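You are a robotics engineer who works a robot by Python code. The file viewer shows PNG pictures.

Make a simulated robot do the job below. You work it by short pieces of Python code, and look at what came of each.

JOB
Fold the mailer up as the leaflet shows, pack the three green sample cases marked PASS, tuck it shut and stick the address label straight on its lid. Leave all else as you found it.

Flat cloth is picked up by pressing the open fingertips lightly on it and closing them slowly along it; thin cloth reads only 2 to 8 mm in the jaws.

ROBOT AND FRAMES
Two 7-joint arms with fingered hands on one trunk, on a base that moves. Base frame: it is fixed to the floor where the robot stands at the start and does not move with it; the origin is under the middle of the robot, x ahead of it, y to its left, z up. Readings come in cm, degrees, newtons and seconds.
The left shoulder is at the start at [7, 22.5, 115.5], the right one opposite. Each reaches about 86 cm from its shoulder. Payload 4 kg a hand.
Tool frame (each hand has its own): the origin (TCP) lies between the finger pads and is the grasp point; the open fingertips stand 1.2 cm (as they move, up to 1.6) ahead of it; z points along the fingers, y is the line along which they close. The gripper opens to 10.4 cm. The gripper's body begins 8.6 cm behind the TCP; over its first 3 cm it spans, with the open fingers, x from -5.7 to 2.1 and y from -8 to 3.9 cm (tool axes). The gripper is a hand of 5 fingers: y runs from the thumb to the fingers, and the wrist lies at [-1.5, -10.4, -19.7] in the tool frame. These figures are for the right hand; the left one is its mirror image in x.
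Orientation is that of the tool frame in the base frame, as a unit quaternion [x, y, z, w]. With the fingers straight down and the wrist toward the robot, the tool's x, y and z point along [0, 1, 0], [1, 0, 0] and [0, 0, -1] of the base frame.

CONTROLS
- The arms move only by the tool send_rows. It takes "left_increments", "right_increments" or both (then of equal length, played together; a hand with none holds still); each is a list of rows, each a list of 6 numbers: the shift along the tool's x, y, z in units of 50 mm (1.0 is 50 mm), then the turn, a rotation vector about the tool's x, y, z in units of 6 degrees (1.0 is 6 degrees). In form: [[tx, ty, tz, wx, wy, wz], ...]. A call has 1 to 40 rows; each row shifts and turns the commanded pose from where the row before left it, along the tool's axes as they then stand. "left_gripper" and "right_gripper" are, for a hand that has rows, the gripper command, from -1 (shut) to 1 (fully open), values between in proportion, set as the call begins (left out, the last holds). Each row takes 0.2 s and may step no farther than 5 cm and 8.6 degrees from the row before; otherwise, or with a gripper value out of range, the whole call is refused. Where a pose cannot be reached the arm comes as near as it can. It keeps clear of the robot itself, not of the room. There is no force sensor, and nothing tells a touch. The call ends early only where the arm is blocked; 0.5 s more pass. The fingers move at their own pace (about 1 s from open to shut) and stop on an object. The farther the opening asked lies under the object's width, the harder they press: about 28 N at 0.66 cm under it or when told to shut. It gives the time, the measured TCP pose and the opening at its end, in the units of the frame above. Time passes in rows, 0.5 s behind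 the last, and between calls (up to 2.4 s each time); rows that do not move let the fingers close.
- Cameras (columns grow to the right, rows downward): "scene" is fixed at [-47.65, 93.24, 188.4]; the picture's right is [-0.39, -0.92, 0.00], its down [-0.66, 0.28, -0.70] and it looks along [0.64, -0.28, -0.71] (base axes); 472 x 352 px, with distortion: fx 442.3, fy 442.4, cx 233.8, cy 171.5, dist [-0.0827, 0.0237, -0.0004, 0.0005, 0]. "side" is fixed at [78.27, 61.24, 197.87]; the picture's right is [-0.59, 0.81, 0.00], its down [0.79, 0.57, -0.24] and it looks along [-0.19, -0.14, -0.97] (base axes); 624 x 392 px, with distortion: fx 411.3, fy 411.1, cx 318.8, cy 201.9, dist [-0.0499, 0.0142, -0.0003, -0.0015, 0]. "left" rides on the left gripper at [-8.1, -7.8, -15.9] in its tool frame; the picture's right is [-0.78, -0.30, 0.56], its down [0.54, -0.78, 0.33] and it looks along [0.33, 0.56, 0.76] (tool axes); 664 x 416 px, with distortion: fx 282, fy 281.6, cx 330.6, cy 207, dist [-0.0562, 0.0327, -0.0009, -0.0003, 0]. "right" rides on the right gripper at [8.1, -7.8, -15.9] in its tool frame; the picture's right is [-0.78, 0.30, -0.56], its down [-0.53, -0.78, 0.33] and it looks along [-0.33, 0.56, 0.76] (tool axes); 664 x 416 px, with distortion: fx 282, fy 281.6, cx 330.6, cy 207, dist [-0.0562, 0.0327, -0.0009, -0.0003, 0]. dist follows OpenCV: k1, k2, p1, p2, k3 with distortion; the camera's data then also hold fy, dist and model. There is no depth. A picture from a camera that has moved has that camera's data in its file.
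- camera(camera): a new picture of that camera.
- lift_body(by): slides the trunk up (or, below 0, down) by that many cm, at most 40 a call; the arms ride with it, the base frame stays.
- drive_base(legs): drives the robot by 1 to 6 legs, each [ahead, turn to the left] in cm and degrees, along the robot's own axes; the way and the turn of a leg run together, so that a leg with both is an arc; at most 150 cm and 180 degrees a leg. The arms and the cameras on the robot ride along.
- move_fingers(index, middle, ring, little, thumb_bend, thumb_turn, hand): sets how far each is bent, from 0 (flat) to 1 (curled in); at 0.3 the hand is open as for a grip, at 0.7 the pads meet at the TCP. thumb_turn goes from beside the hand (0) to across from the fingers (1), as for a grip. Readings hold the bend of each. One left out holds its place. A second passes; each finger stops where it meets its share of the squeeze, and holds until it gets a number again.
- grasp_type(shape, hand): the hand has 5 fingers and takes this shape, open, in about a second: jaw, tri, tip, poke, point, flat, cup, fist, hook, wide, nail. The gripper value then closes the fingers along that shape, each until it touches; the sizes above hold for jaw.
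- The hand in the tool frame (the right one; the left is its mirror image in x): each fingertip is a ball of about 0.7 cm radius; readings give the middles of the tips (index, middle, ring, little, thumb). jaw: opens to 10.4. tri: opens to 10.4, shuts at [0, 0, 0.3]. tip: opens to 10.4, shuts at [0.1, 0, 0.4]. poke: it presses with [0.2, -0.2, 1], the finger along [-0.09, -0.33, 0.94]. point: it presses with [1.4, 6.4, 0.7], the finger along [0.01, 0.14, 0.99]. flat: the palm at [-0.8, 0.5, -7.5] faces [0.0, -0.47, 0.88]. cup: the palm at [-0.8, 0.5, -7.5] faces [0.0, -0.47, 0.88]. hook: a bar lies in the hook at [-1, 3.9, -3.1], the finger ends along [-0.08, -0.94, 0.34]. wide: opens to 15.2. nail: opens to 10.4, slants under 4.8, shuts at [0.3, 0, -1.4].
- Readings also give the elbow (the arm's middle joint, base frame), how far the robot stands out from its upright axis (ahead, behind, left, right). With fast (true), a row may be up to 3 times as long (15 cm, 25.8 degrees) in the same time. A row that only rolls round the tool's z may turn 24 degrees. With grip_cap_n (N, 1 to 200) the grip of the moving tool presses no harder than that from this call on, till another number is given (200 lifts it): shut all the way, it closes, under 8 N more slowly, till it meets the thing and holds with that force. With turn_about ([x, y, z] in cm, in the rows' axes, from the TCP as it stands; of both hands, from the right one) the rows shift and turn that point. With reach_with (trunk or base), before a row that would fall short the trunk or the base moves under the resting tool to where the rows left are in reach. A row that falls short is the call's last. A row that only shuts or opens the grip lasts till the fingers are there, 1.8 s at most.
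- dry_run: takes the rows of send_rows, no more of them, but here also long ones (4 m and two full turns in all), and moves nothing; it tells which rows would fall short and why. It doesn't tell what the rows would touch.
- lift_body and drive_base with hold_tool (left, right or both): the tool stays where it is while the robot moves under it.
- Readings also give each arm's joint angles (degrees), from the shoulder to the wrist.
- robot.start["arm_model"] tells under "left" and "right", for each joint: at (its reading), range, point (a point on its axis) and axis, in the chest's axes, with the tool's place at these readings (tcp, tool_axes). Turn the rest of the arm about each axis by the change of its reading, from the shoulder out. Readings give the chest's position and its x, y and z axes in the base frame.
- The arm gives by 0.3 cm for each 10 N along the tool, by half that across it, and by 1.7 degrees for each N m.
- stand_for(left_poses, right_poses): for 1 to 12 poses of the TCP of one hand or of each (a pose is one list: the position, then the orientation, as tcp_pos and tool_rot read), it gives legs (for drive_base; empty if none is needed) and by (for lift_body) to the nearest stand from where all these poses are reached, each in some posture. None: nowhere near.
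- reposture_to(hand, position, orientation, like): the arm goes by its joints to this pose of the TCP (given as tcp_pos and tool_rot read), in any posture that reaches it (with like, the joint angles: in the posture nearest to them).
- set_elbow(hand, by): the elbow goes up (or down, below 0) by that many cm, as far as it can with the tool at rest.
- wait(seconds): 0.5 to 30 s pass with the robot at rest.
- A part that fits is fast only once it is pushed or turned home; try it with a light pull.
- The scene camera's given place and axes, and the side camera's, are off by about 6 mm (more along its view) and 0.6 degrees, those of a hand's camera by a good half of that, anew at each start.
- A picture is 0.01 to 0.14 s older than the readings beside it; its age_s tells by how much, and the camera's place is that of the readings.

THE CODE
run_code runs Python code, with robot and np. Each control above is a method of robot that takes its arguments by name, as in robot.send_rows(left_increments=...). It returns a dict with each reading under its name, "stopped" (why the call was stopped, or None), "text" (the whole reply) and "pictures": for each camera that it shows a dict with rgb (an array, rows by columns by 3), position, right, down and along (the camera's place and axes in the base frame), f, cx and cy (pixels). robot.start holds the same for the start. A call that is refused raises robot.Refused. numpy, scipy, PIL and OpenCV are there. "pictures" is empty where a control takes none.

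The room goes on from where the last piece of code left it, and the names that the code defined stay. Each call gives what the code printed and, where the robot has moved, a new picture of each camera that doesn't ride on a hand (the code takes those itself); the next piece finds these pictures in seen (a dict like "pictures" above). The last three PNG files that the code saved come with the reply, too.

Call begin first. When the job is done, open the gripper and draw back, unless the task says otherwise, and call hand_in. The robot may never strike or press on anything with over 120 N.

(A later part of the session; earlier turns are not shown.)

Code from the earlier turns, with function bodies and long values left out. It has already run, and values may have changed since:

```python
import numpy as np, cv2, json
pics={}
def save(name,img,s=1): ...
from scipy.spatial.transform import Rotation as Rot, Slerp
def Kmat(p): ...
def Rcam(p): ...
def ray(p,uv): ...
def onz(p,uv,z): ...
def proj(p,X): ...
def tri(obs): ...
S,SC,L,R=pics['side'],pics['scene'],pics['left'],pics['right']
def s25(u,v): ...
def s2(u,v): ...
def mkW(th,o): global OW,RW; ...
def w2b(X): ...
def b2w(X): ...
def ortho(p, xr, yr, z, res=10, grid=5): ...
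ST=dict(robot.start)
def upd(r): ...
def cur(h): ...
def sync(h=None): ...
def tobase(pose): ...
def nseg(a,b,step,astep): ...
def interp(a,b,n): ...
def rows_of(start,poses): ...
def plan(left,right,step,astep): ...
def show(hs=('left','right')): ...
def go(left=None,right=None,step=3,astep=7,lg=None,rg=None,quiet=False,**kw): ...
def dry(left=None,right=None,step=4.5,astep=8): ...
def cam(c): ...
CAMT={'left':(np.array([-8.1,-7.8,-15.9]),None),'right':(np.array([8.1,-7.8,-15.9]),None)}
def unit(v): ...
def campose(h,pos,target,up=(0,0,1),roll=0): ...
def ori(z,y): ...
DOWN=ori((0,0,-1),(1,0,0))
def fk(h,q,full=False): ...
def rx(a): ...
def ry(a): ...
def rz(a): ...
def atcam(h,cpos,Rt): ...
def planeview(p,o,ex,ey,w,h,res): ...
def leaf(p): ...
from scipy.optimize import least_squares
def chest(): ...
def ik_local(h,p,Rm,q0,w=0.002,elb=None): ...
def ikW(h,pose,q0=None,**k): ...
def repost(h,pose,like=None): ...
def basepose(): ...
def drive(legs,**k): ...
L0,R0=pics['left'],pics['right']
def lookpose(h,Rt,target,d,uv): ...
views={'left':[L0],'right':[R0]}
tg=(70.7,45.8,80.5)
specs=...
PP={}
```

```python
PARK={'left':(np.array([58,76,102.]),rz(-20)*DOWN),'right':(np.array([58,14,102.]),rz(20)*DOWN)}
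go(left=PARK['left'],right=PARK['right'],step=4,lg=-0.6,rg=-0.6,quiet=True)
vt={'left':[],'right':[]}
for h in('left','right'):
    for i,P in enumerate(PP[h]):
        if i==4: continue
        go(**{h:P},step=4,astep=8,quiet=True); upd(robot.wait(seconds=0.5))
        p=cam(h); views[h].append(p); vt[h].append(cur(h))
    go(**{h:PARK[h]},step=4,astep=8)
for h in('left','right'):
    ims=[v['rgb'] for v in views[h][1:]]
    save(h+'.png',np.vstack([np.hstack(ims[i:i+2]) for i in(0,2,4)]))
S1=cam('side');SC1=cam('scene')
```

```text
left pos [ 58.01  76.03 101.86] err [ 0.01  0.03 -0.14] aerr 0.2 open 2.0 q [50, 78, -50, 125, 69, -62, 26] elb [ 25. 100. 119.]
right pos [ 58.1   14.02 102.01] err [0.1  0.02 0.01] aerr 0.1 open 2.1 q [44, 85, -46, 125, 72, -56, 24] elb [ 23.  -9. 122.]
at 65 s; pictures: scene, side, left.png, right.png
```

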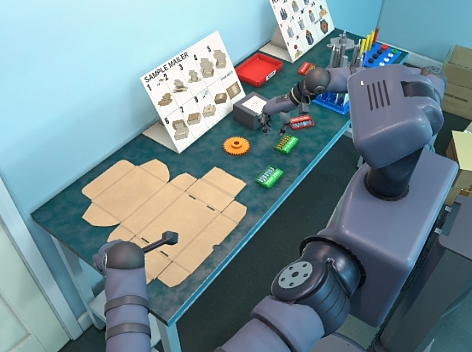

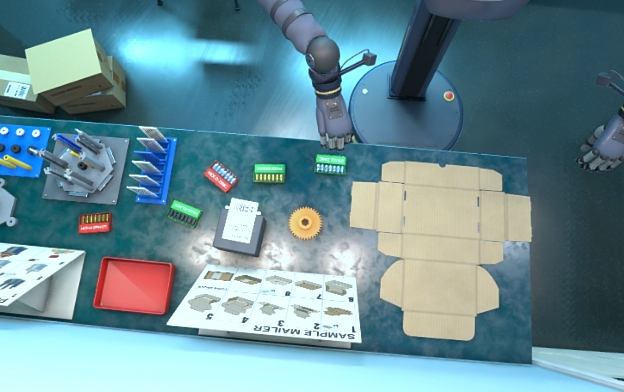

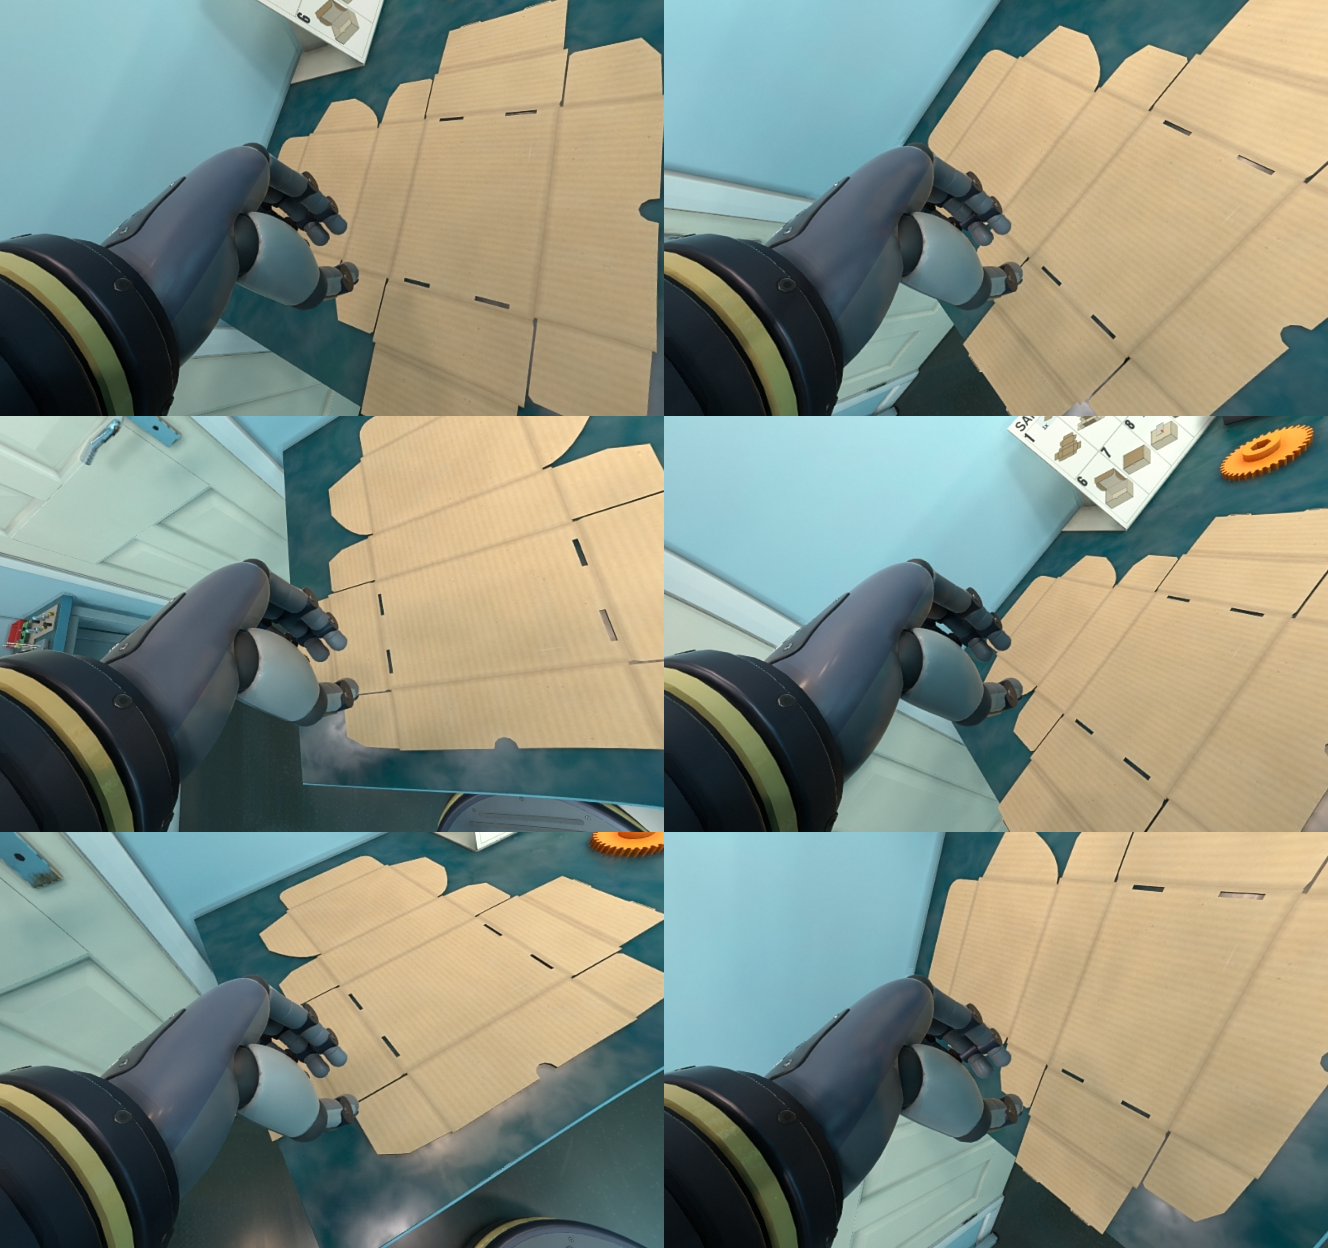

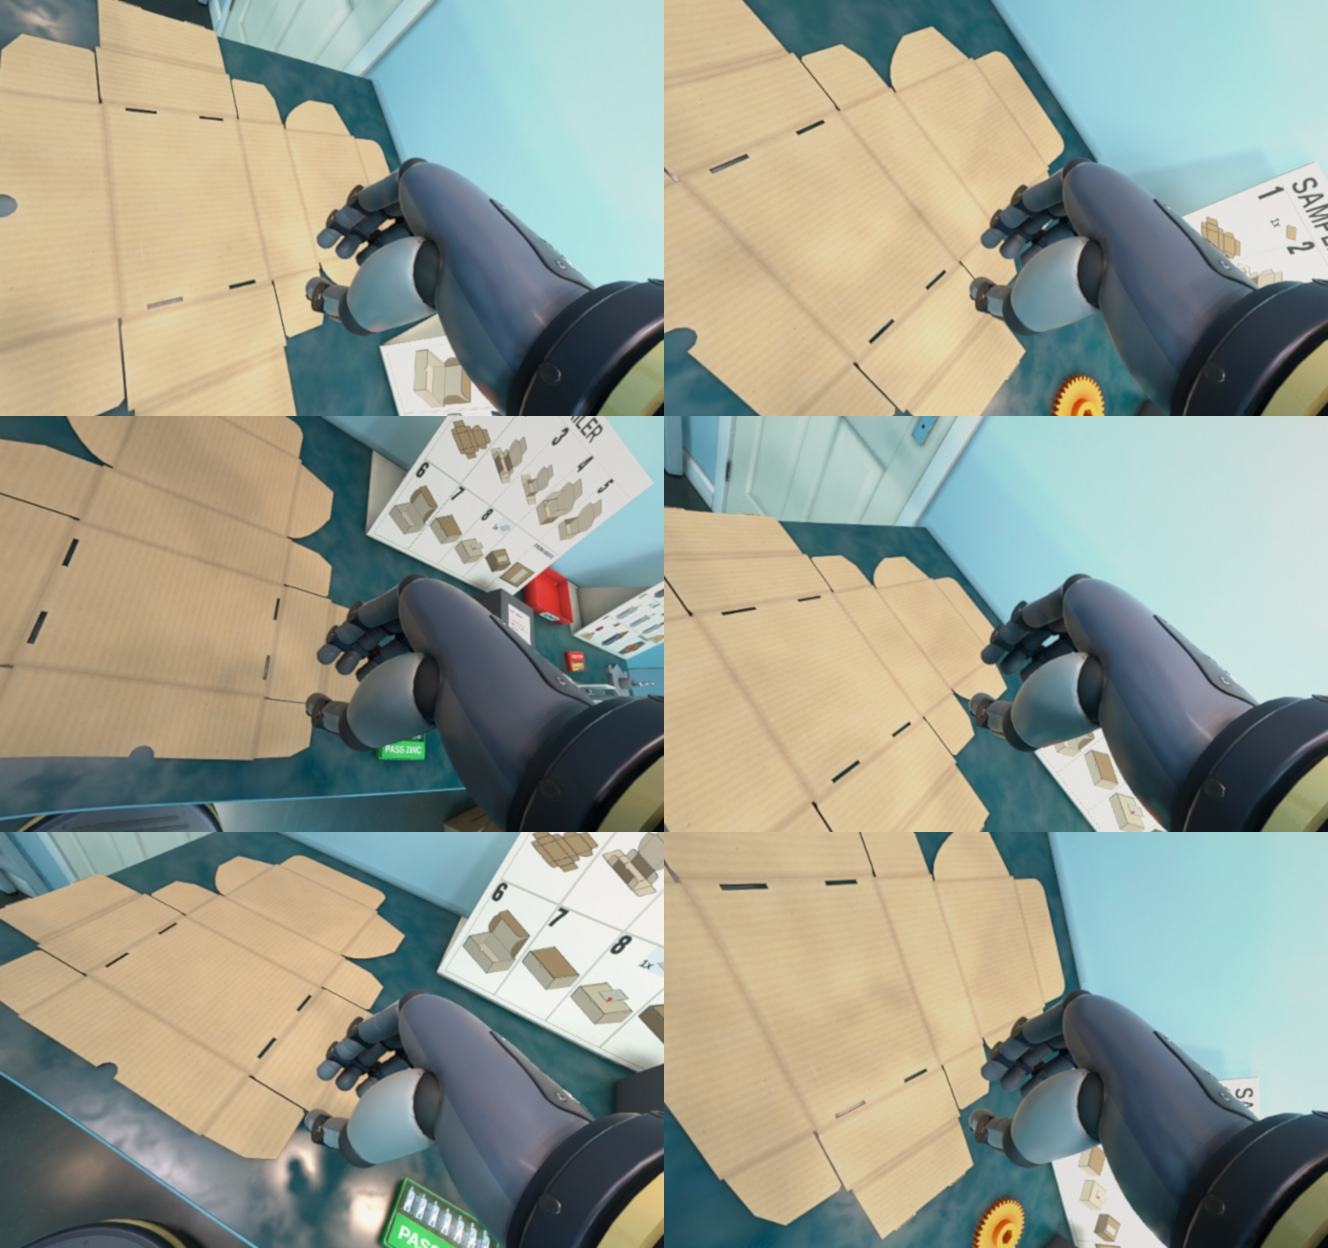

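```python
def cardness(p):
    a=p['rgb'].astype(np.float32); c=(a[...,0]-a[...,2])
    c=np.clip(c/np.percentile(c[c>25],40),0,1)
    q=dict(p); q['rgb']=c; return q
def handmask(h):
    m=np.zeros((416,664),np.uint8)
    poly=np.array([(0,228),(100,230),(200,150),(260,135),(330,170),(360,220),(368,290),(320,320),(240,300),(190,370),(185,416),(0,416)])
    if h=='right': poly=np.stack([663-poly[:,0],poly[:,1]+12],1); poly[-1,1]=416
    cv2.fillPoly(m,[poly],1); return cv2.dilate(m,np.ones((9,9)))
LM=[(74.6,56.65),(66.8,56.65),(74.6,34.95),(66.8,35),(56.6,45.9),(85.6,57.5),(85.6,33.8),(99.7,56.2),(99.7,35.2),(57.5,63),(57.3,28.4),(84.3,63),(84,28.4),(78.3,64.3),(63.3,64.3),(78.1,27.3),(63,27.3),(97.2,62.3),(97.2,29),(77.5,19.3),(63.7,19.4),(106,54.8),(106,36.4)]
ref=cardness(views['left'][5]); res=20
def patch(p,c,r): return ortho(p,(c[0]-r,c[0]+r-1e-6),(c[1]-r,c[1]+r-1e-6),80.45,res,grid=0)
allv=[('left',v) for v in views['left']]+[('right',v) for v in views['right']]+[('side',S1),('scene',pics['scene']),('scene',SC)]
def vis(h,v,c,r):
    pts=[w2b((c[0]+a*r,c[1]+b*r,80.45)) for a in(-1,0,1) for b in(-1,0,1)]
    uv=proj(v,pts); H,W_=v['rgb'].shape[:2]
    if (uv<2).any() or (uv[:,0]>W_-3).any() or (uv[:,1]>H-3).any(): return False
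    if h in('left','right'):
        m=handmask(h); return not m[uv[:,1].astype(int),uv[:,0].astype(int)].any()
    return True
obs=[]
for j,c in enumerate(LM):
    if not vis('left',views['left'][5],c,2): print('noref',j); continue
    T=cv2.GaussianBlur(patch(ref,c,2),(0,0),1.5)
    for i,(h,v) in enumerate(allv):
        if not vis(h,v,c,2.6): continue
        I=cv2.GaussianBlur(patch(cardness(v),c,3.6),(0,0),1.5)
        m=cv2.matchTemplate(I,T,cv2.TM_CCOEFF_NORMED); _,mx,_,loc=cv2.minMaxLoc(m)
        if mx<0.75: continue
        dx=-(loc[1]-32)/res; dy=-(loc[0]-32)/res
        obs.append((i,j,proj(v,w2b((c[0]+dx,c[1]+dy,80.45)))[0]))
print(len(obs))
def corr(v,d):
    q=dict(v); Rc=Rcam(v).T; U,_,Vt=np.linalg.svd(Rc); Rc=U@Vt
    q['position']=v['position']+Rc@d[:3]; Rn=Rc@Rot.from_rotvec(np.radians(d[3:])).as_matrix()
    q['right'],q['down'],q['along']=Rn.T; return q
names=['left','right','side','scene']; nv=len(allv)
def f(x):
    D={n:x[6*k:6*k+6] for k,n in enumerate(names)}; z=x[24]; Pn=x[25:25+2*len(LM)].reshape(-1,2); E=x[25+2*len(LM):].reshape(-1,6)
    vs=[corr(v,D[h]+E[i]) for i,(h,v) in enumerate(allv)]
    X=w2b(np.c_[Pn,np.full(len(LM),z)]); pr=[proj(v,X) for v in vs]
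    e=[(pr[i][j]-uv)/0.7 for i,j,uv in obs]
    pri=[D[n]/np.array([.3]*3+[.3]*3 if n in('left','right') else [.6]*6) for n in names]
    sg=np.array([[.06]*3+[.12]*3 if h in('left','right') else [1e-3]*6 for h,v in allv])
    return np.concatenate(e+pri+[(E/sg).ravel(),(Pn-np.array(LM)).ravel()/3])
x0=np.r_[np.zeros(24),80.45,np.ravel(LM),np.zeros(6*nv)]
s=least_squares(f,x0,loss='soft_l1',max_nfev=30)
CAL={n:s.x[6*k:6*k+6] for k,n in enumerate(names)}
print(CAL,s.x[24]); print(s.x[25:25+2*len(LM)].reshape(-1,2)-np.array(LM)); print(np.sqrt(np.mean(s.fun[:2*len(obs)]**2))*.7)
EV=s.x[25+2*len(LM):].reshape(-1,6); print(EV)
```

```text
noref 0
noref 10
noref 11
noref 13
noref 14
noref 20
176
{'left': array([-0.09,  0.69, -0.15,  0.08,  0.06,  0.11]), 'right': array([-0.17, -0.27,  0.37,  0.08, -0.09, -0.2 ]), 'side': array([-0.02,  0.12, -0.09, -0.12,  0.35,  0.06]), 'scene': array([-0.1 ,  0.13, -0.8 ,  0.3 , -0.09, -0.83])} 80.41399663183333
[[ 0.    0.  ]
 [-0.52  0.33]
 [-0.5   0.34]
 [-0.54  0.37]
 [-0.43  0.41]
 [-0.49  0.31]
 [-0.47  0.27]
 [-0.45  0.28]
 [-0.39  0.25]
 [-0.46  0.36]
 [ 0.    0.  ]
 [ 0.    0.  ]
 [-0.52  0.33]
 [ 0.    0.  ]
 [ 0.    0.  ]
 [-0.5   0.31]
 [-0.53  0.35]
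 [-0.51  0.34]
 [-0.43  0.3 ]
 [-0.51  0.34]
 [ 0.    0.  ]
 [-0.43  0.34]
 [-0.35  0.32]]
0.23820631852847535
[[ 0.02 -0.03  0.03  0.08  0.05  0.04]
 [-0.07  0.04 -0.02 -0.04 -0.15  0.  ]
 [ 0.03  0.    0.02 -0.02  0.04  0.03]
 [ 0.01  0.03 -0.04 -0.06  0.06 -0.  ]
 [ 0.01  0.   -0.   -0.01  0.05  0.04]
 [-0.   -0.04 -0.02  0.11 -0.01 -0.1 ]
 [-0.02  0.    0.02 -0.02 -0.07 -0.01]
 [-0.04 -0.03  0.01  0.02 -0.07 -0.  ]
 [-0.02  0.02 -0.06 -0.02 -0.07 -0.01]
 [ 0.01  0.01 -0.   -0.03  0.01 -0.02]
 [ 0.01  0.02  0.   -0.03  0.04 -0.01]
 [ 0.02 -0.04 -0.02  0.17  0.02  0.04]
 [ 0.    0.04  0.03 -0.09  0.02 -0.05]
 [ 0.01 -0.03  0.04  0.05  0.03  0.01]
 [-0.    0.   -0.   -0.    0.    0.  ]
 [-0.    0.   -0.   -0.   -0.   -0.  ]
 [ 0.   -0.   -0.    0.    0.   -0.  ]]
at 65 s; pictures: none, as the robot has not moved
```

```python
def cam(c):
    p=corr(robot.camera(camera=c)['pictures'][c],CAL[c]); pics[c]=p; return p
cv_=[(h,corr(v,CAL[h]+EV[i])) for i,(h,v) in enumerate(allv)]
acc=0;wt=0
for h,v in cv_:
    if h not in('left','right'): continue
    q=dict(v); q['rgb']=((1-handmask(h))*255).astype(np.uint8); q['rgb'][[0,1,-1,-2]]=0; q['rgb'][:,[0,1,-1,-2]]=0
    m=(ortho(q,(49,109),(16,76),80.41,20,grid=0)>250).astype(float)*(2 if h=='left' else 1)
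    acc=acc+ortho(v,(49,109),(16,76),80.41,20,grid=0)*m[...,None]; wt=wt+m
M=(acc/np.maximum(wt,1e-6)[...,None]).astype(np.uint8)
im=M.copy()
for x in range(50,109,1): cv2.line(im,(0,(109-x)*20),(12 if x%2 else 24,(109-x)*20),(255,0,0),1); (x%2==0) and cv2.putText(im,str(x),(26,(109-x)*20+4),0,.4,(255,255,0),1,cv2.LINE_AA)
for y in range(17,76,1): cv2.line(im,((76-y)*20,0),((76-y)*20,12 if y%2 else 24),(255,0,0),1); (y%2==0) and cv2.putText(im,str(y),((76-y)*20-8,36),0,.4,(255,255,0),1,cv2.LINE_AA)
save('M.png',im)
g=M.astype(float).sum(2)
from scipy.signal import find_peaks
def mins(prof,f0): 
    pr=cv2.GaussianBlur(prof[:,None],(0,0),1.5)[:,0]; i,_=find_peaks(-pr,prominence=12); return np.round(f0-i/20,2)
print('x creases',mins(g[:,(76-52)*20:(76-48)*20].mean(1),109),mins(g[:,(76-42)*20:(76-38)*20].mean(1),109))
for x in(59,70.2,81,92): print('y creases at',x,mins(g[int((109-x-1.5)*20):int((109-x+1.5)*20)].mean(0),76))
```

```text
x creases [106.85  99.55  90.5   85.15  77.95  63.25  55.85  52.05  51.3 ] [106.8   99.5   91.2   85.1   77.9   63.15  55.75  50.6 ]
y creases at 59 [57.4  55.9  49.85 41.5  40.75 39.2  36.15 35.05 31.85 29.55 27.9  24.1  17.2  16.7 ]
y creases at 70.2 [72.95 70.5  67.45 65.55 64.85 57.65 54.8  44.2  40.4  34.65 27.45 26.8  24.15 19.35]
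y creases at 81 [71.15 64.5  62.85 57.25 54.05 35.   31.35 29.05 27.65 21.45]
y creases at 92 [69.5  63.05 56.35 50.35 48.   41.15 35.7  32.9  28.85 22.55]
at 65 s; pictures: M.png
```

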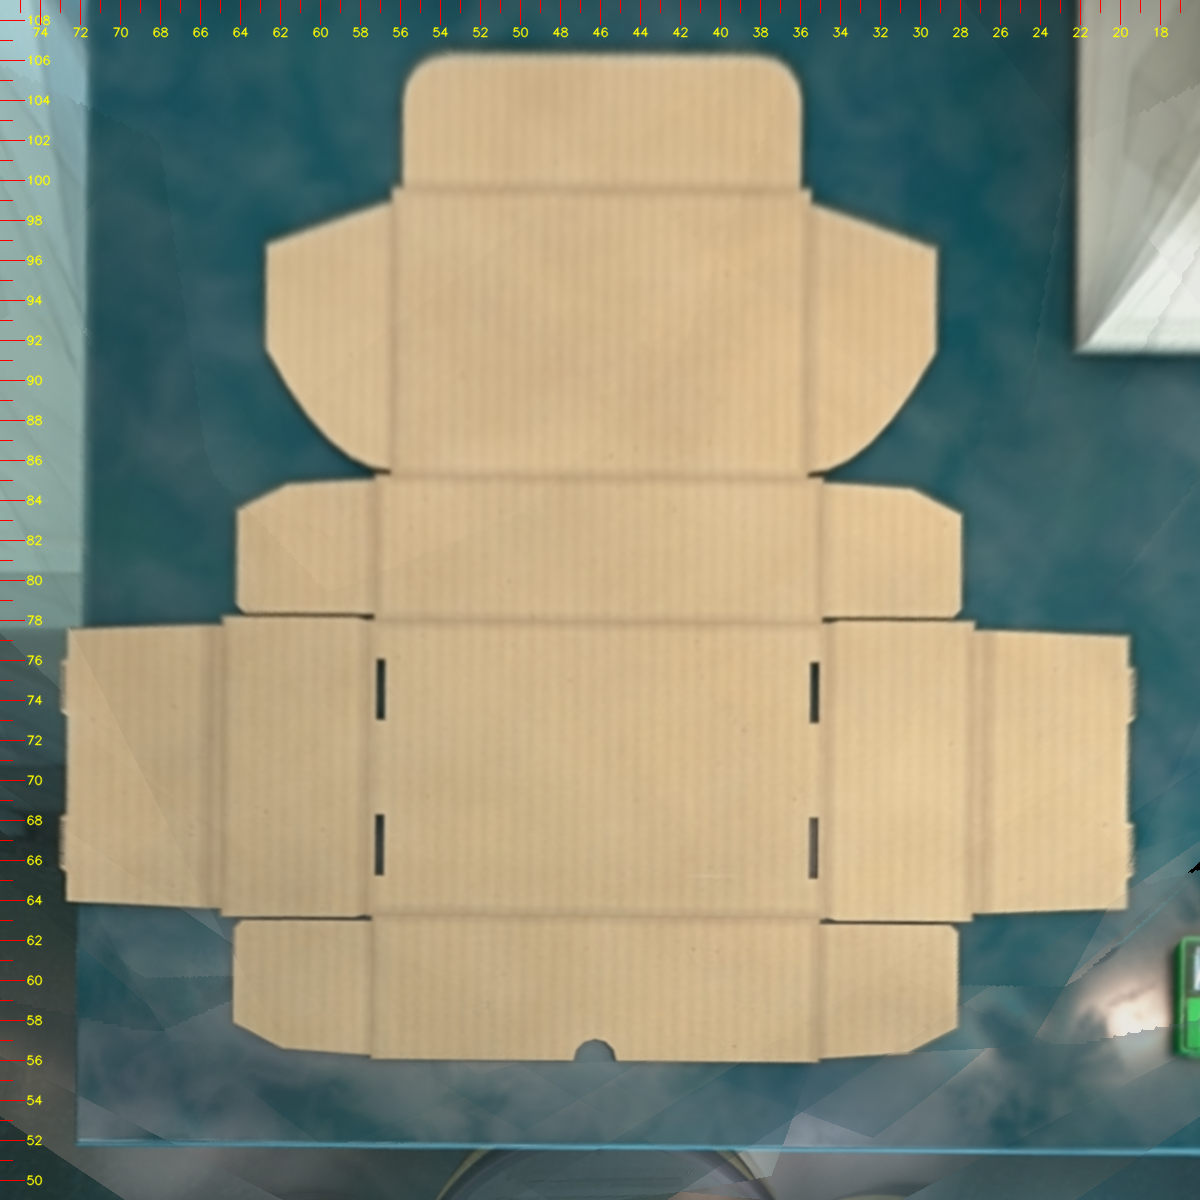

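```python
o=w2b((70.56,46.15,80.41)); TH=np.radians(31.3-0.45); mkW(TH,o); sync(); print(np.round(basepose(),1)); show()
PARK={'left':(np.array([-12,30,22.]),rz(-20)*DOWN),'right':(np.array([-12,-32,22.]),rz(20)*DOWN)}
# left hand with tool y along +x, seen from the right (thumb/index side)
PL=(np.array([0,12,22.]),DOWN)
Rr=rz(75)*ry(-35)*DOWN
PR=lookpose('right',Rr,(-2,12,26),30,(190,200)); print(PR[0],ikW('right',PR), PR[0]+Rr.apply(CAMT['right'][0]))
dry(left=PL,right=PR)
```

```text
[-59.   -0.9   1.9]
left pos [-12.68  29.72  21.39] err [0. 0. 0.] aerr 0.0 open 2.0 q [51, 77, -51, 125, 68, -61, 26] elb [-46.  54.  39.]
right pos [-12.21 -32.23  21.6 ] err [0. 0. 0.] aerr 0.0 open 2.1 q [44, 85, -46, 125, 72, -56, 24] elb [-47. -56.  41.]
[ 5.09 -0.03 33.22] (array([ 62.82,  23.16, -39.66,  76.38,  98.4 , -59.98, -42.32]), np.float64(0.002214344091542605)) [ -6.79 -12.89  42.05]
every row is in reach
left fingertips at the last pose, as now bent (base frame): [[31.8, 86.7, 102.2], [31.0, 88.2, 102.2], [30.2, 89.6, 102.6], [29.6, 91.1, 103.8], [28.4, 85.4, 102.3]]
right fingertips at the last pose, as now bent (base frame): [[39.7, 80.0, 114.2], [41.3, 80.6, 114.2], [42.9, 80.8, 114.6], [44.6, 80.7, 115.7], [41.0, 77.4, 112.3]]
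at 65 s; pictures: scene, side
```

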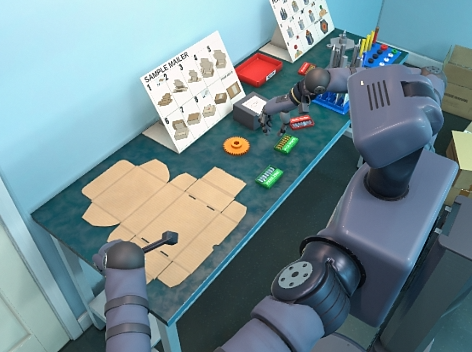

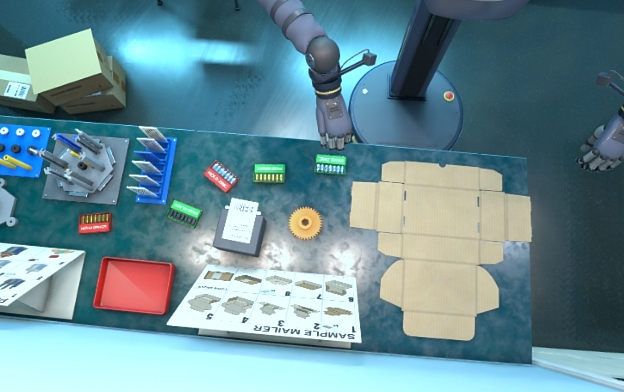

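```python
QN=np.array([35,45,-45,110,45,-68,21.])
def viewopts(h,cpos,target,uv=None,rolls=range(0,360,20),pr=True):
    if uv is None: uv=(480,200) if h=='left' else (181,200)
    c=CAMT[h][1]@unit([(uv[0]-330.6)/282,(uv[1]-207)/282,1]); d=unit(np.array(target,float)-cpos)
    R0_=Rot.align_vectors([d],[c])[0]; out=[]
    for a in rolls:
        Rt=Rot.from_rotvec(d*np.radians(a))*R0_; P=atcam(h,cpos,Rt); q,e=ikW(h,P,q0=QN)
        if e<0.05: out.append((np.abs(q-QN).sum(),a,P,q))
    out.sort(key=lambda t:t[0])
    if pr:
        for o in out[:4]: print(round(o[0]),o[1],o[2][0],'wrist',o[2][0]+o[2][1].apply([1.5 if h=='left' else -1.5,-10.4,-19.7]),o[3].round(0))
    return out
o=viewopts('left',np.array([-5,14,30.]),(-3,-15,25))
```

```text
144 260 [-3.92 -1.16 17.71] wrist [-7.7  20.41 22.07] [ 28.  16. -25.  86.  86. -58.  34.]
152 240 [-7.17 -1.48 18.26] wrist [-10.6   19.99  23.36] [ 26.  20. -28.  94.  82. -60.  61.]
161 280 [-0.66 -1.04 18.29] wrist [-4.52 20.67 21.84] [ 32.  12. -21.  77.  89. -59.   7.]
162 220 [-10.02  -1.96  19.89] wrist [-12.86  19.45  25.56] [ 25.  23. -29. 102.  81. -64.  86.]
at 65 s; pictures: none, as the robot has not moved
```

```python
PR=(np.array([-3,-17,24.]),DOWN)
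go(right=PR,step=4,rg=1); go(left=o[0][2],step=4)
def shape(h,s): 
    r=upd(robot.grasp_type(shape=s,hand=h)); return r
def grip(h,g,n=1,**k):
    return upd(robot.send_rows(**{h+'_increments':[[0]*6]*n,h+'_gripper':g},**k))
def handview(p,h,res=14):
    pos,Rt=cur(h); ey=Rt.apply([0,1,0]); ez=Rt.apply([0,0,1])
    im=planeview(p,pos-16*ey-24*ez,ey,ez,30,28,res); ov=im.copy()
    for a in range(-16,14,2): cv2.line(ov,((a+16)*res,0),((a+16)*res,999),(255,255,0) if a else (255,0,0),1)
    for a in range(-24,4,2): cv2.line(ov,(0,(a+24)*res),(999,(a+24)*res),(255,255,0) if a else (255,0,0),1)
    return cv2.addWeighted(ov,.25,im,.75,0)
ims=[]
for s,g in[('jaw',None),('jaw',-1),('nail',-0.1),('nail',-1),('poke',None),('point',None),('flat',None),('hook',None),('tip',-1)]:
    shape('right',s)
    if g is not None: grip('right',g,3)
    p=cam('left'); im=handview(p,'right'); cv2.putText(im,'%s %s'%(s,g),(5,385),0,.7,(255,0,0),2); ims.append(im)
    print(s,g,ST['right_opening'],ST['right_bend'],ST['right_fingertips'])
save('h.png',np.vstack([np.hstack(ims[i:i+3]) for i in(0,3,6)]),1.2); save('l.png',p['rgb'],2)
```

```text
right pos [ -2.99 -17.04  24.07] err [ 0.01 -0.04  0.07] aerr 0.3 open 9.76 q [62, 43, -54, 114, 45, -94, 56] elb [-28. -44.  32.]
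left pos [-3.9  -1.18 17.77] err [ 0.02 -0.02  0.06] aerr 0.1 open 2.0 q [39, 30, -48, 86, 105, -41, 32] elb [-34.  37.  21.]
jaw None 9.76 [0.3, 0.3, 0.3, 0.3, 0.35, 0.97] [[0.64, 5.81, 0.29], [-1.1, 5.99, 0.37], [-2.78, 6.0, -0.03], [-4.33, 5.66, -1.85], [0.05, -5.97, 0.16]]
jaw -1 0.03 [0.7, 0.71, 0.71, 0.71, 0.72, 1.0] [[0.65, 0.46, 0.34], [-0.89, 0.2, 0.34], [-2.7, 0.35, 0.11], [-4.32, 0.59, -1.24], [-0.06, 0.0, 0.07]]
nail -0.1 4.9 [0.6, 0.93, 0.95, 0.96, 0.39, 1.0] [[0.09, 3.09, -1.3], [-0.92, -0.39, -4.69], [-2.53, -0.71, -5.53], [-3.77, -0.82, -6.1], [0.13, -3.13, -1.4]]
nail -1 2.18 [0.75, 0.93, 0.95, 0.96, 0.41, 1.0] [[0.4, 0.77, -1.34], [-0.92, -0.39, -4.69], [-2.53, -0.71, -5.53], [-3.61, -0.8, -6.04], [0.15, -2.88, -1.44]]
poke None 0.02 [0.68, 0.91, 0.92, 0.92, 1.0, 0.96] [[0.17, 0.63, 0.58], [-0.91, -0.34, -4.53], [-2.54, -0.67, -5.01], [-3.84, -0.76, -5.5], [0.96, -0.04, -3.94]]
point None 0.02 [0.26, 0.99, 0.97, 0.96, 1.0, 0.58] [[1.38, 6.61, -0.09], [-1.03, -0.62, -5.58], [-2.46, -1.02, -5.82], [-3.78, -0.99, -6.18], [1.88, 3.37, -2.73]]
flat None 0.02 [0.0, 0.06, 0.08, 0.17, 0.33, 0.18] [[1.15, 9.59, -2.4], [-1.14, 9.72, -1.12], [-3.19, 8.97, -1.49], [-5.46, 6.55, -2.73], [4.12, 5.55, -4.68]]
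hook None 3.99 [0.56, 0.51, 0.56, 0.63, 0.76, 0.15] [[0.75, 3.54, -1.5], [-1.04, 3.9, -1.0], [-2.81, 3.28, -1.53], [-4.86, 2.46, -2.96], [4.81, 5.03, -4.41]]
tip -1 0.0 [0.71, 0.95, 0.97, 0.98, 0.71, 1.0] [[0.23, 0.04, 0.31], [-0.86, -0.36, -4.95], [-2.53, -0.73, -5.8], [-3.6, -0.83, -6.52], [-0.43, -0.45, 0.26]]
at 96 s; pictures: scene, side, h.png, l.png
```

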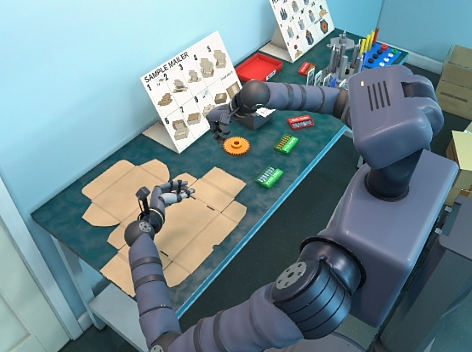

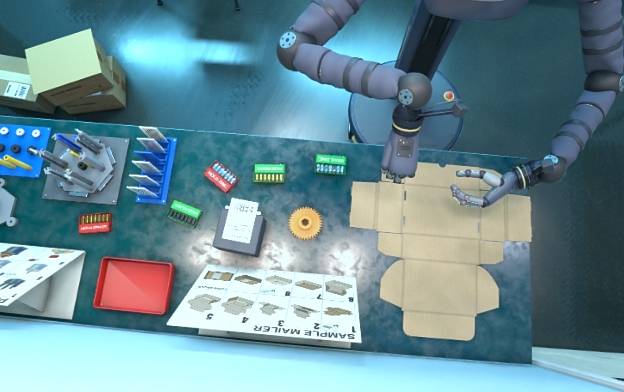

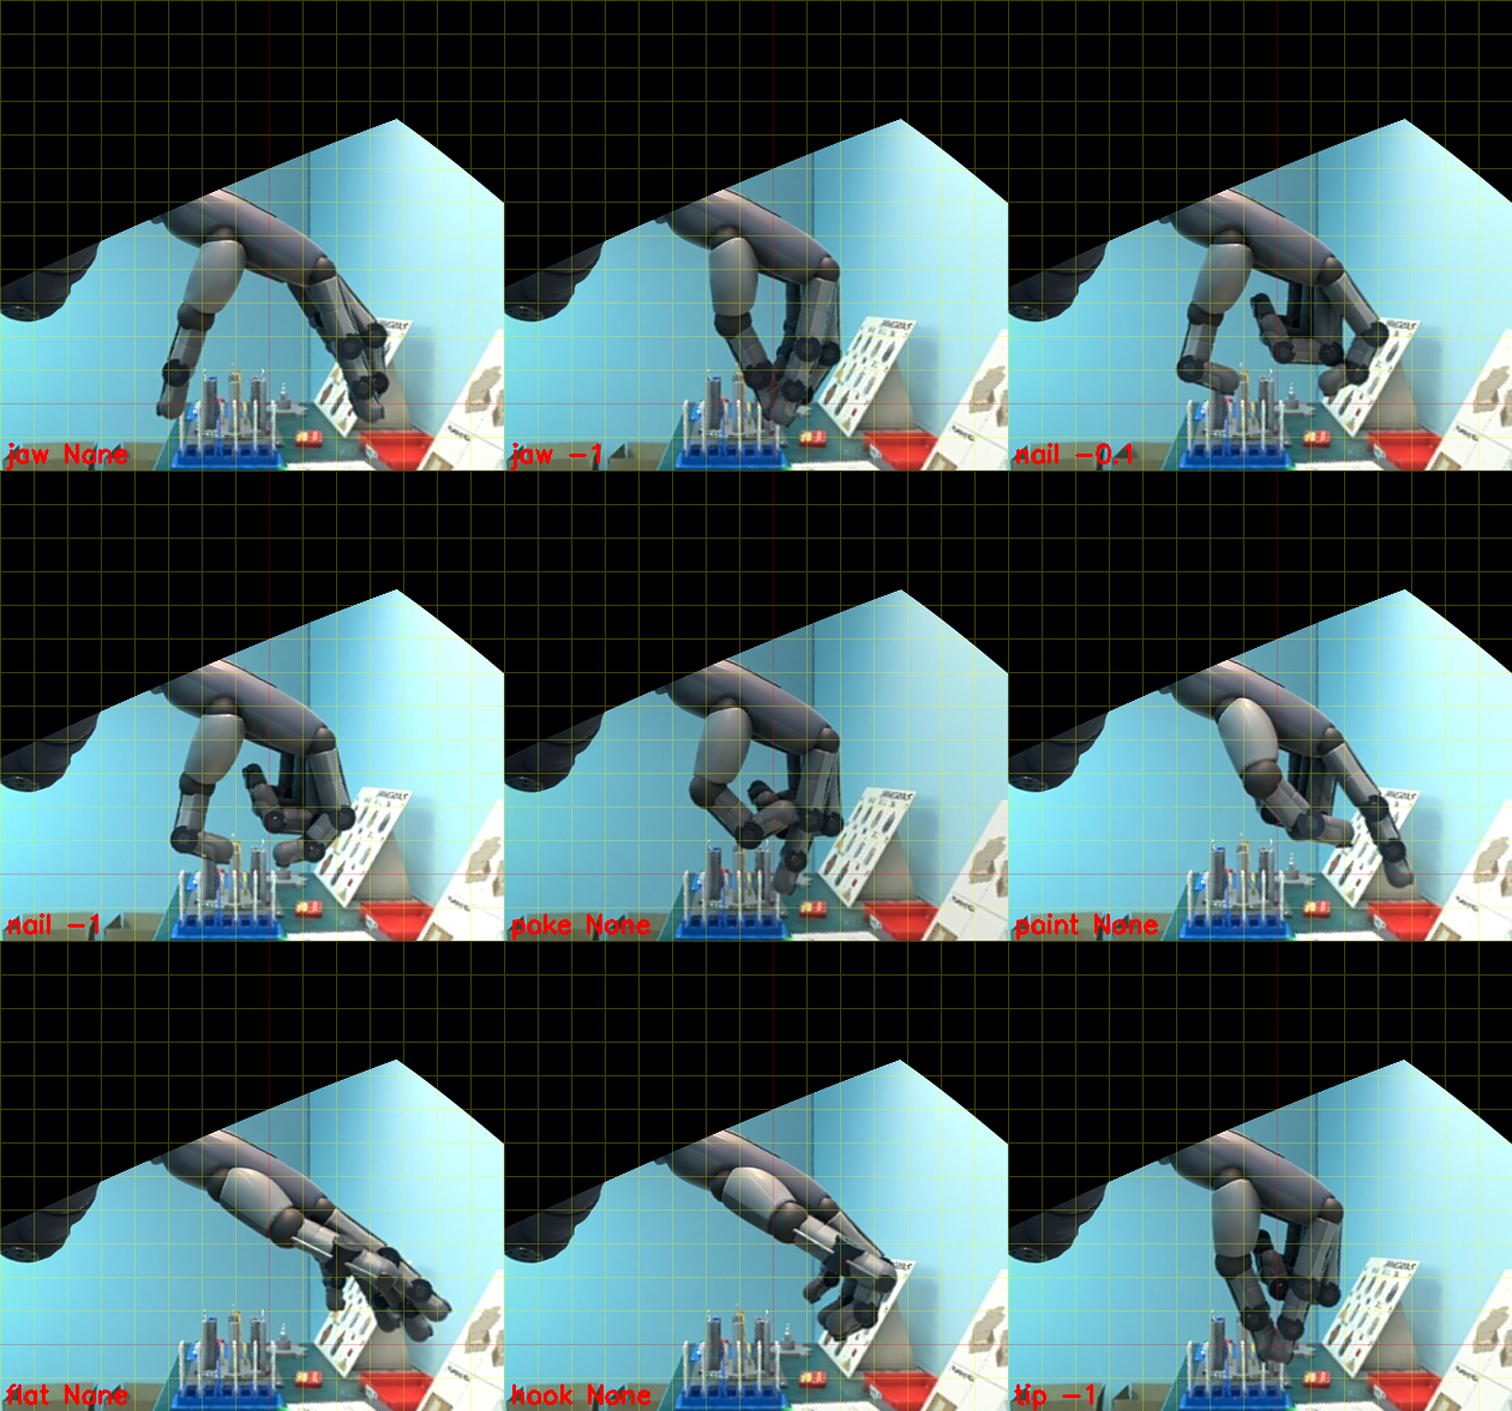

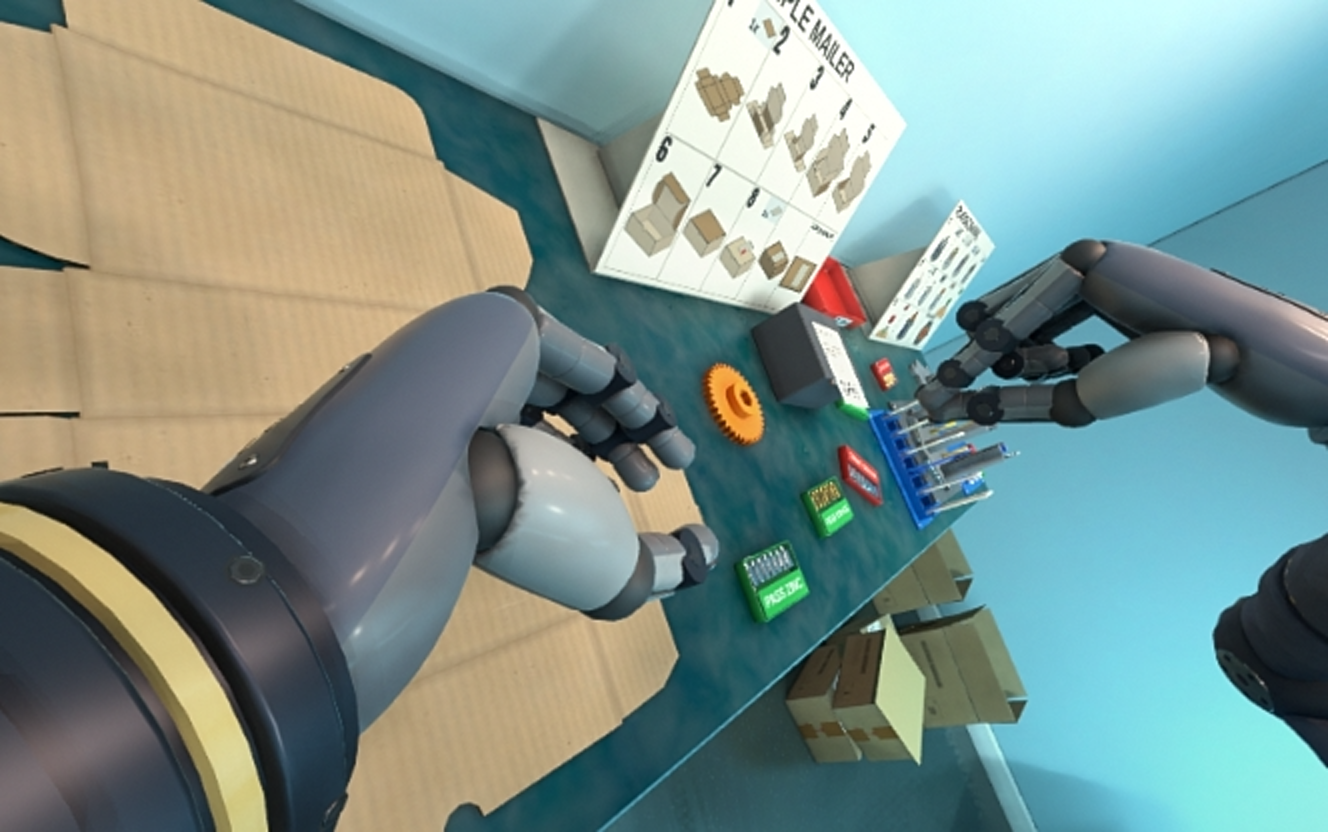

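```python
BOX=dict(x=0,y=0,z=0,yaw=0,roll=0,pitch=0,F=0,B=0,FL=0,FR=0,BL=0,BR=0,SL=0,SR=0,PL=0,PR=0,IL=0,IR=0,LID=0,DL=0,DR=0,T=0)
# panel frame: origin on hinge, u outward, v along hinge, n inside normal
def child(fr,o,out,ang):
    O,U,V,N=fr; O2=O+o[0]*U+o[1]*V; u=out[0]*U+out[1]*V; a=np.radians(ang)
    v=np.cross(N,u); return (O2,np.cos(a)*u+np.sin(a)*N,v,-np.sin(a)*u+np.cos(a)*N)
EAR=[(0,.2),(6.7,.2),(7,.5),(7,5.5),(4.5,6.7),(0,7.05)]
DUST=[(0,.15),(1.6,.5),(3.2,1.7),(4.8,3.6),(6.4,6.3),(6.4,11.5),(0,13.7)]
def mir(P,s): return [(a,s*b) for a,b in P]
def panels(b):
    Rb=(rz(b['yaw'])*ry(b['pitch'])*rx(b['roll'])).as_matrix()
    base=(np.array([b['x'],b['y'],b['z']],float),Rb[:,0],Rb[:,1],Rb[:,2]); out={}
    out['base']=(base,[(-7.35,-11.5),(7.35,-11.5),(7.35,11.5),(-7.35,11.5)])
    F=child(base,(-7.35,0),(-1,0),b['F']); B=child(base,(7.35,0),(1,0),b['B'])
    out['F']=(F,[(0,-11.2),(7.2,-11.2),(7.2,-1),(6.3,-.6),(6.3,.6),(7.2,1),(7.2,11.2),(0,11.2)]); out['B']=(B,[(0,-11.2),(7.2,-11.2),(7.2,11.2),(0,11.2)])
    for n,fr,s in(('FL',F,-1),('FR',F,1),('BL',B,1),('BR',B,-1)):
        out[n]=(child(fr,(0,11.2*s),(0,s),b[n]),mir(EAR,-s))
    Ld=child(B,(7.2,0),(1,0),b['LID']); out['LID']=(Ld,[(0,-10.35),(14.4,-10.35),(14.4,10.35),(0,10.35)])
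    for n,s in(('DL',1),('DR',-1)): out[n]=(child(Ld,(0,10.35*s),(0,s),b[n]),mir(DUST,-s))
    out['T']=(child(Ld,(14.4,0),(1,0),b['T']),[(0,-9.95),(4.8,-9.95),(6.2,-9.35),(6.8,-7.95),(6.8,7.95),(6.2,9.35),(4.8,9.95),(0,9.95)])
    for k,s in(('L',1),('R',-1)):
        Sd=child(base,(0,11.5*s),(0,s),b['S'+k]); out['S'+k]=(Sd,[(0,-7.5),(7.22,-7.5),(7.22,7.5),(0,7.5)])
        Pp=child(Sd,(7.22,0),(1,0),b['P'+k]); out['P'+k]=(Pp,[(0,-7.15),(.67,-7.15),(.67,7.15),(0,7.15)])
        out['I'+k]=(child(Pp,(.67,0),(1,0),b['I'+k]),[(0,-7.15),(7.1,-6.8),(7.1,-5.3),(7.4,-5.2),(7.4,-2.6),(7.1,-2.5),(7.1,2.5),(7.4,2.6),(7.4,5.2),(7.1,5.3),(7.1,6.8),(0,7.15)])
    return out
def ppt(pn,u,v,n=0):
    O,U,V,N=pn[0]; return O+u*U+v*V+n*N
def poly3(pn): return np.array([ppt(pn,*q) for q in pn[1]])
def dens(P,closed=True,d=0.7):
    P=np.array(P); Q=np.vstack([P,P[:1]]) if closed else P; o=[]
    for a,c in zip(Q[:-1],Q[1:]):
        n=max(1,int(np.linalg.norm(c-a)/d)); o+= [a+(c-a)*i/n for i in range(n)]
    return np.array(o+[Q[-1]])
def projW(p,X):
    Xb=w2b(np.atleast_2d(X)); c=(Xb-p['position'])@Rcam(p).T
    uv=proj(p,Xb); uv[(c[:,2]<1)|(np.hypot(c[:,0],c[:,1])>1.7*c[:,2])]=np.nan; return uv
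def drawline(im,p,X,s,col,off=(0,0)):
    uv=(projW(p,X)-off+.5)*s-.5
    for a,c in zip(uv[:-1],uv[1:]):
        if np.isfinite(a).all() and np.isfinite(c).all(): cv2.line(im,tuple((a*16).astype(int)),tuple((c*16).astype(int)),col,1,cv2.LINE_AA,4)
def overlay(p,b=None,s=2,crop=None,only=None,extra=()):
    im=p['rgb']; off=(0,0)
    if crop: im=im[crop[1]:crop[3],crop[0]:crop[2]]; off=crop[:2]
    im=cv2.resize(im,None,fx=s,fy=s,interpolation=cv2.INTER_CUBIC); ov=im.copy()
    if b is not None:
        for n,pn in panels(b).items():
            if only is None or n in only: drawline(ov,p,dens(poly3(pn)),s,(255,0,0),off)
    for X in extra: drawline(ov,p,X,s,(0,255,255),off)
    return cv2.addWeighted(ov,.6,im,.4,0)
def triW(obs):
    X,e=tri(obs); return b2w(X),e
def onzW(p,uv,z): return b2w(onz(p,uv,z+OW[2]))
# hand model (right hand; mirrored for left)
MCP=np.array([(1.6,3.0,-7.9),(-.6,3.3,-7.7),(-2.8,3.0,-7.9),(-5,2.2,-8.3)])
def fingerchain(m,t):
    t=np.array(t,float); D=np.linalg.norm((t-m)[1:]); 
    a=np.radians(np.arange(0,125,2)); ex=4.5+2.5*np.cos(a)+1.9*np.cos(1.8*a); ey=2.5*np.sin(a)+1.9*np.sin(1.8*a)
    i=np.argmin(abs(np.hypot(ex,ey)-D)); ph=np.arctan2(t[2]-m[2],t[1]-m[1])%(2*np.pi); ph0=ph-np.arctan2(ey[i],ex[i])
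    p1=m+np.array([(t[0]-m[0])*.5,4.5*np.cos(ph0),4.5*np.sin(ph0)]); p2=p1+np.array([(t[0]-m[0])*.3,2.5*np.cos(ph0+a[i]),2.5*np.sin(ph0+a[i])])
    return [m,p1,p2,t]
def handspheres(h,tips=None):
    tips=np.array(ST[h+'_fingertips'] if tips is None else tips,float).copy()
    if h=='left': tips[:,0]*=-1
    Sx=[]
    def cap(a,b,r0,r1,name):
        n=max(1,int(np.linalg.norm(np.array(b)-a)/.7))
        for i in range(n+1): Sx.append((np.array(a)+(np.array(b)-a)*i/n,r0+(r1-r0)*i/n,name))
    for k,nm in enumerate(['ix','mi','ri','li']):
        c=fingerchain(MCP[k],tips[k]); cap(c[0],c[1],1.1,.95,nm); cap(c[1],c[2],.95,.8,nm); cap(c[2],c[3],.8,.72,nm); Sx[-1]=(Sx[-1][0],.7,nm+'T')
        cap(MCP[k]+(0,-.5,-.3),(MCP[k][0]*.75-.4,-4.2,-11.8),1.3,2.0,'palm')
    b0=np.array([1.2,-2.7,-9.8]); t=tips[4]; D=np.linalg.norm(t-b0); u=(t-b0)/D; side=unit(np.cross(u,[-1,0,0])); 
    if side[1]>0 and u[2]>0: side=-side
    bul=np.sqrt(max(10.6**2-D*D,0))*.42
    p1=b0+u*D*.47+side*bul; p2=b0+u*D*.8+side*bul*.75
    cap(b0,p1,1.6,1.3,'th'); cap(p1,p2,1.0,.9,'th'); cap(p2,t,.9,.75,'th'); Sx[-1]=(Sx[-1][0],.75,'thT')
    cap((-1.5,-5.8,-13.6),(-1.5,-10.4,-19.7),3.6,4.8,'wrist'); cap((1.5,-8,-16.5),(8.1,-8.3,-16.8),.7,.7,'cam'); Sx.append((np.array([8.3,-8.4,-16.8]),2.2,'cam'))
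    C=np.array([s[0] for s in Sx]); 
    if h=='left': C[:,0]*=-1
    return C,np.array([s[1] for s in Sx]),np.array([s[2] for s in Sx])
def hworld(h,pose,tips=None):
    C,r,n=handspheres(h,tips); return pose[0]+pose[1].apply(C),r,n
def pdist(pn,C):
    O,U,V,N=pn[0]; d=C-O; u=d@U;v=d@V;n=d@N; P=np.array(pn[1]); Q=np.roll(P,-1,0)
    X=np.stack([u,v],1)[:,None]; e=(Q-P)[None]; t=np.clip(((X-P)*e).sum(2)/(e*e).sum(2),0,1)
    de=np.linalg.norm(X-P-t[...,None]*e,axis=2).min(1)
    with np.errstate(all='ignore'):
        cr=((P[:,1]>v[:,None])!=(Q[:,1]>v[:,None]))&(u[:,None]<P[:,0]+(v[:,None]-P[:,1])*(Q[:,0]-P[:,0])/(Q[:,1]-P[:,1]))
    de[cr.sum(1)%2==1]=0; return np.hypot(de,n)
def boxd(C,lo,hi): return np.linalg.norm(np.maximum(0,np.maximum(np.array(lo)-C,C-np.array(hi))),axis=1)
ZT=-0.2
OBST={'table':((-18.9,-250,-4.5),(41,25.9,ZT)),'leg':((-17.5,18,-80),(-11,24.5,-4)),'wall':((41,-250,-80),(60,200,200)),'leaflet':((21,-68,0),(41,-24,26)),'zinc':((-14.5,-38.5,0),(-8.3,-28.8,2)),'gear':((1.5,-45.5,0),(11.5,-35,2))}
def clear(h,pose,b=None,tips=None,thr=1.0,other=None,skip=()):
    C,r,nm=hworld(h,pose,tips); res={}
    ds={k:boxd(C,*v)-r for k,v in OBST.items()}
    if b is not None: ds.update({k:pdist(pn,C)-r for k,pn in panels(b).items()})
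    if other is not None:
        C2,r2,_=other; ds['hand']=(np.linalg.norm(C[:,None]-C2[None],axis=2)-r2[None]).min(1)-r
    for k,d in ds.items():
        d=d.copy(); d[np.isin(nm,skip)]=99; i=d.argmin()
        if d[i]<thr: res[k]=(str(nm[i]),round(float(d[i]),1))
    return res
def drawhand(im,p,h,s,pose=None,off=(0,0)):
    C,r,_=hworld(h,pose or cur(h)); uv=(projW(p,C)-off+.5)*s-.5; dd=np.linalg.norm(w2b(C)-p['position'],axis=1)
    for q,rr,d in zip(uv,r,dd):
        if np.isfinite(q).all(): cv2.circle(im,tuple(q.astype(int)),int(rr/d*p['f']*s),(0,255,0),1,cv2.LINE_AA)
    return im
p=cam('left'); im=overlay(p,BOX); save('l.png',drawhand(im,p,'right',2))
p=cam('side'); im=overlay(p,BOX,3,(300,0,624,392)); drawhand(im,p,'left',3,off=(300,0)); save('s.png',im)
```

```text
at 97 s; pictures: l.png, s.png
```

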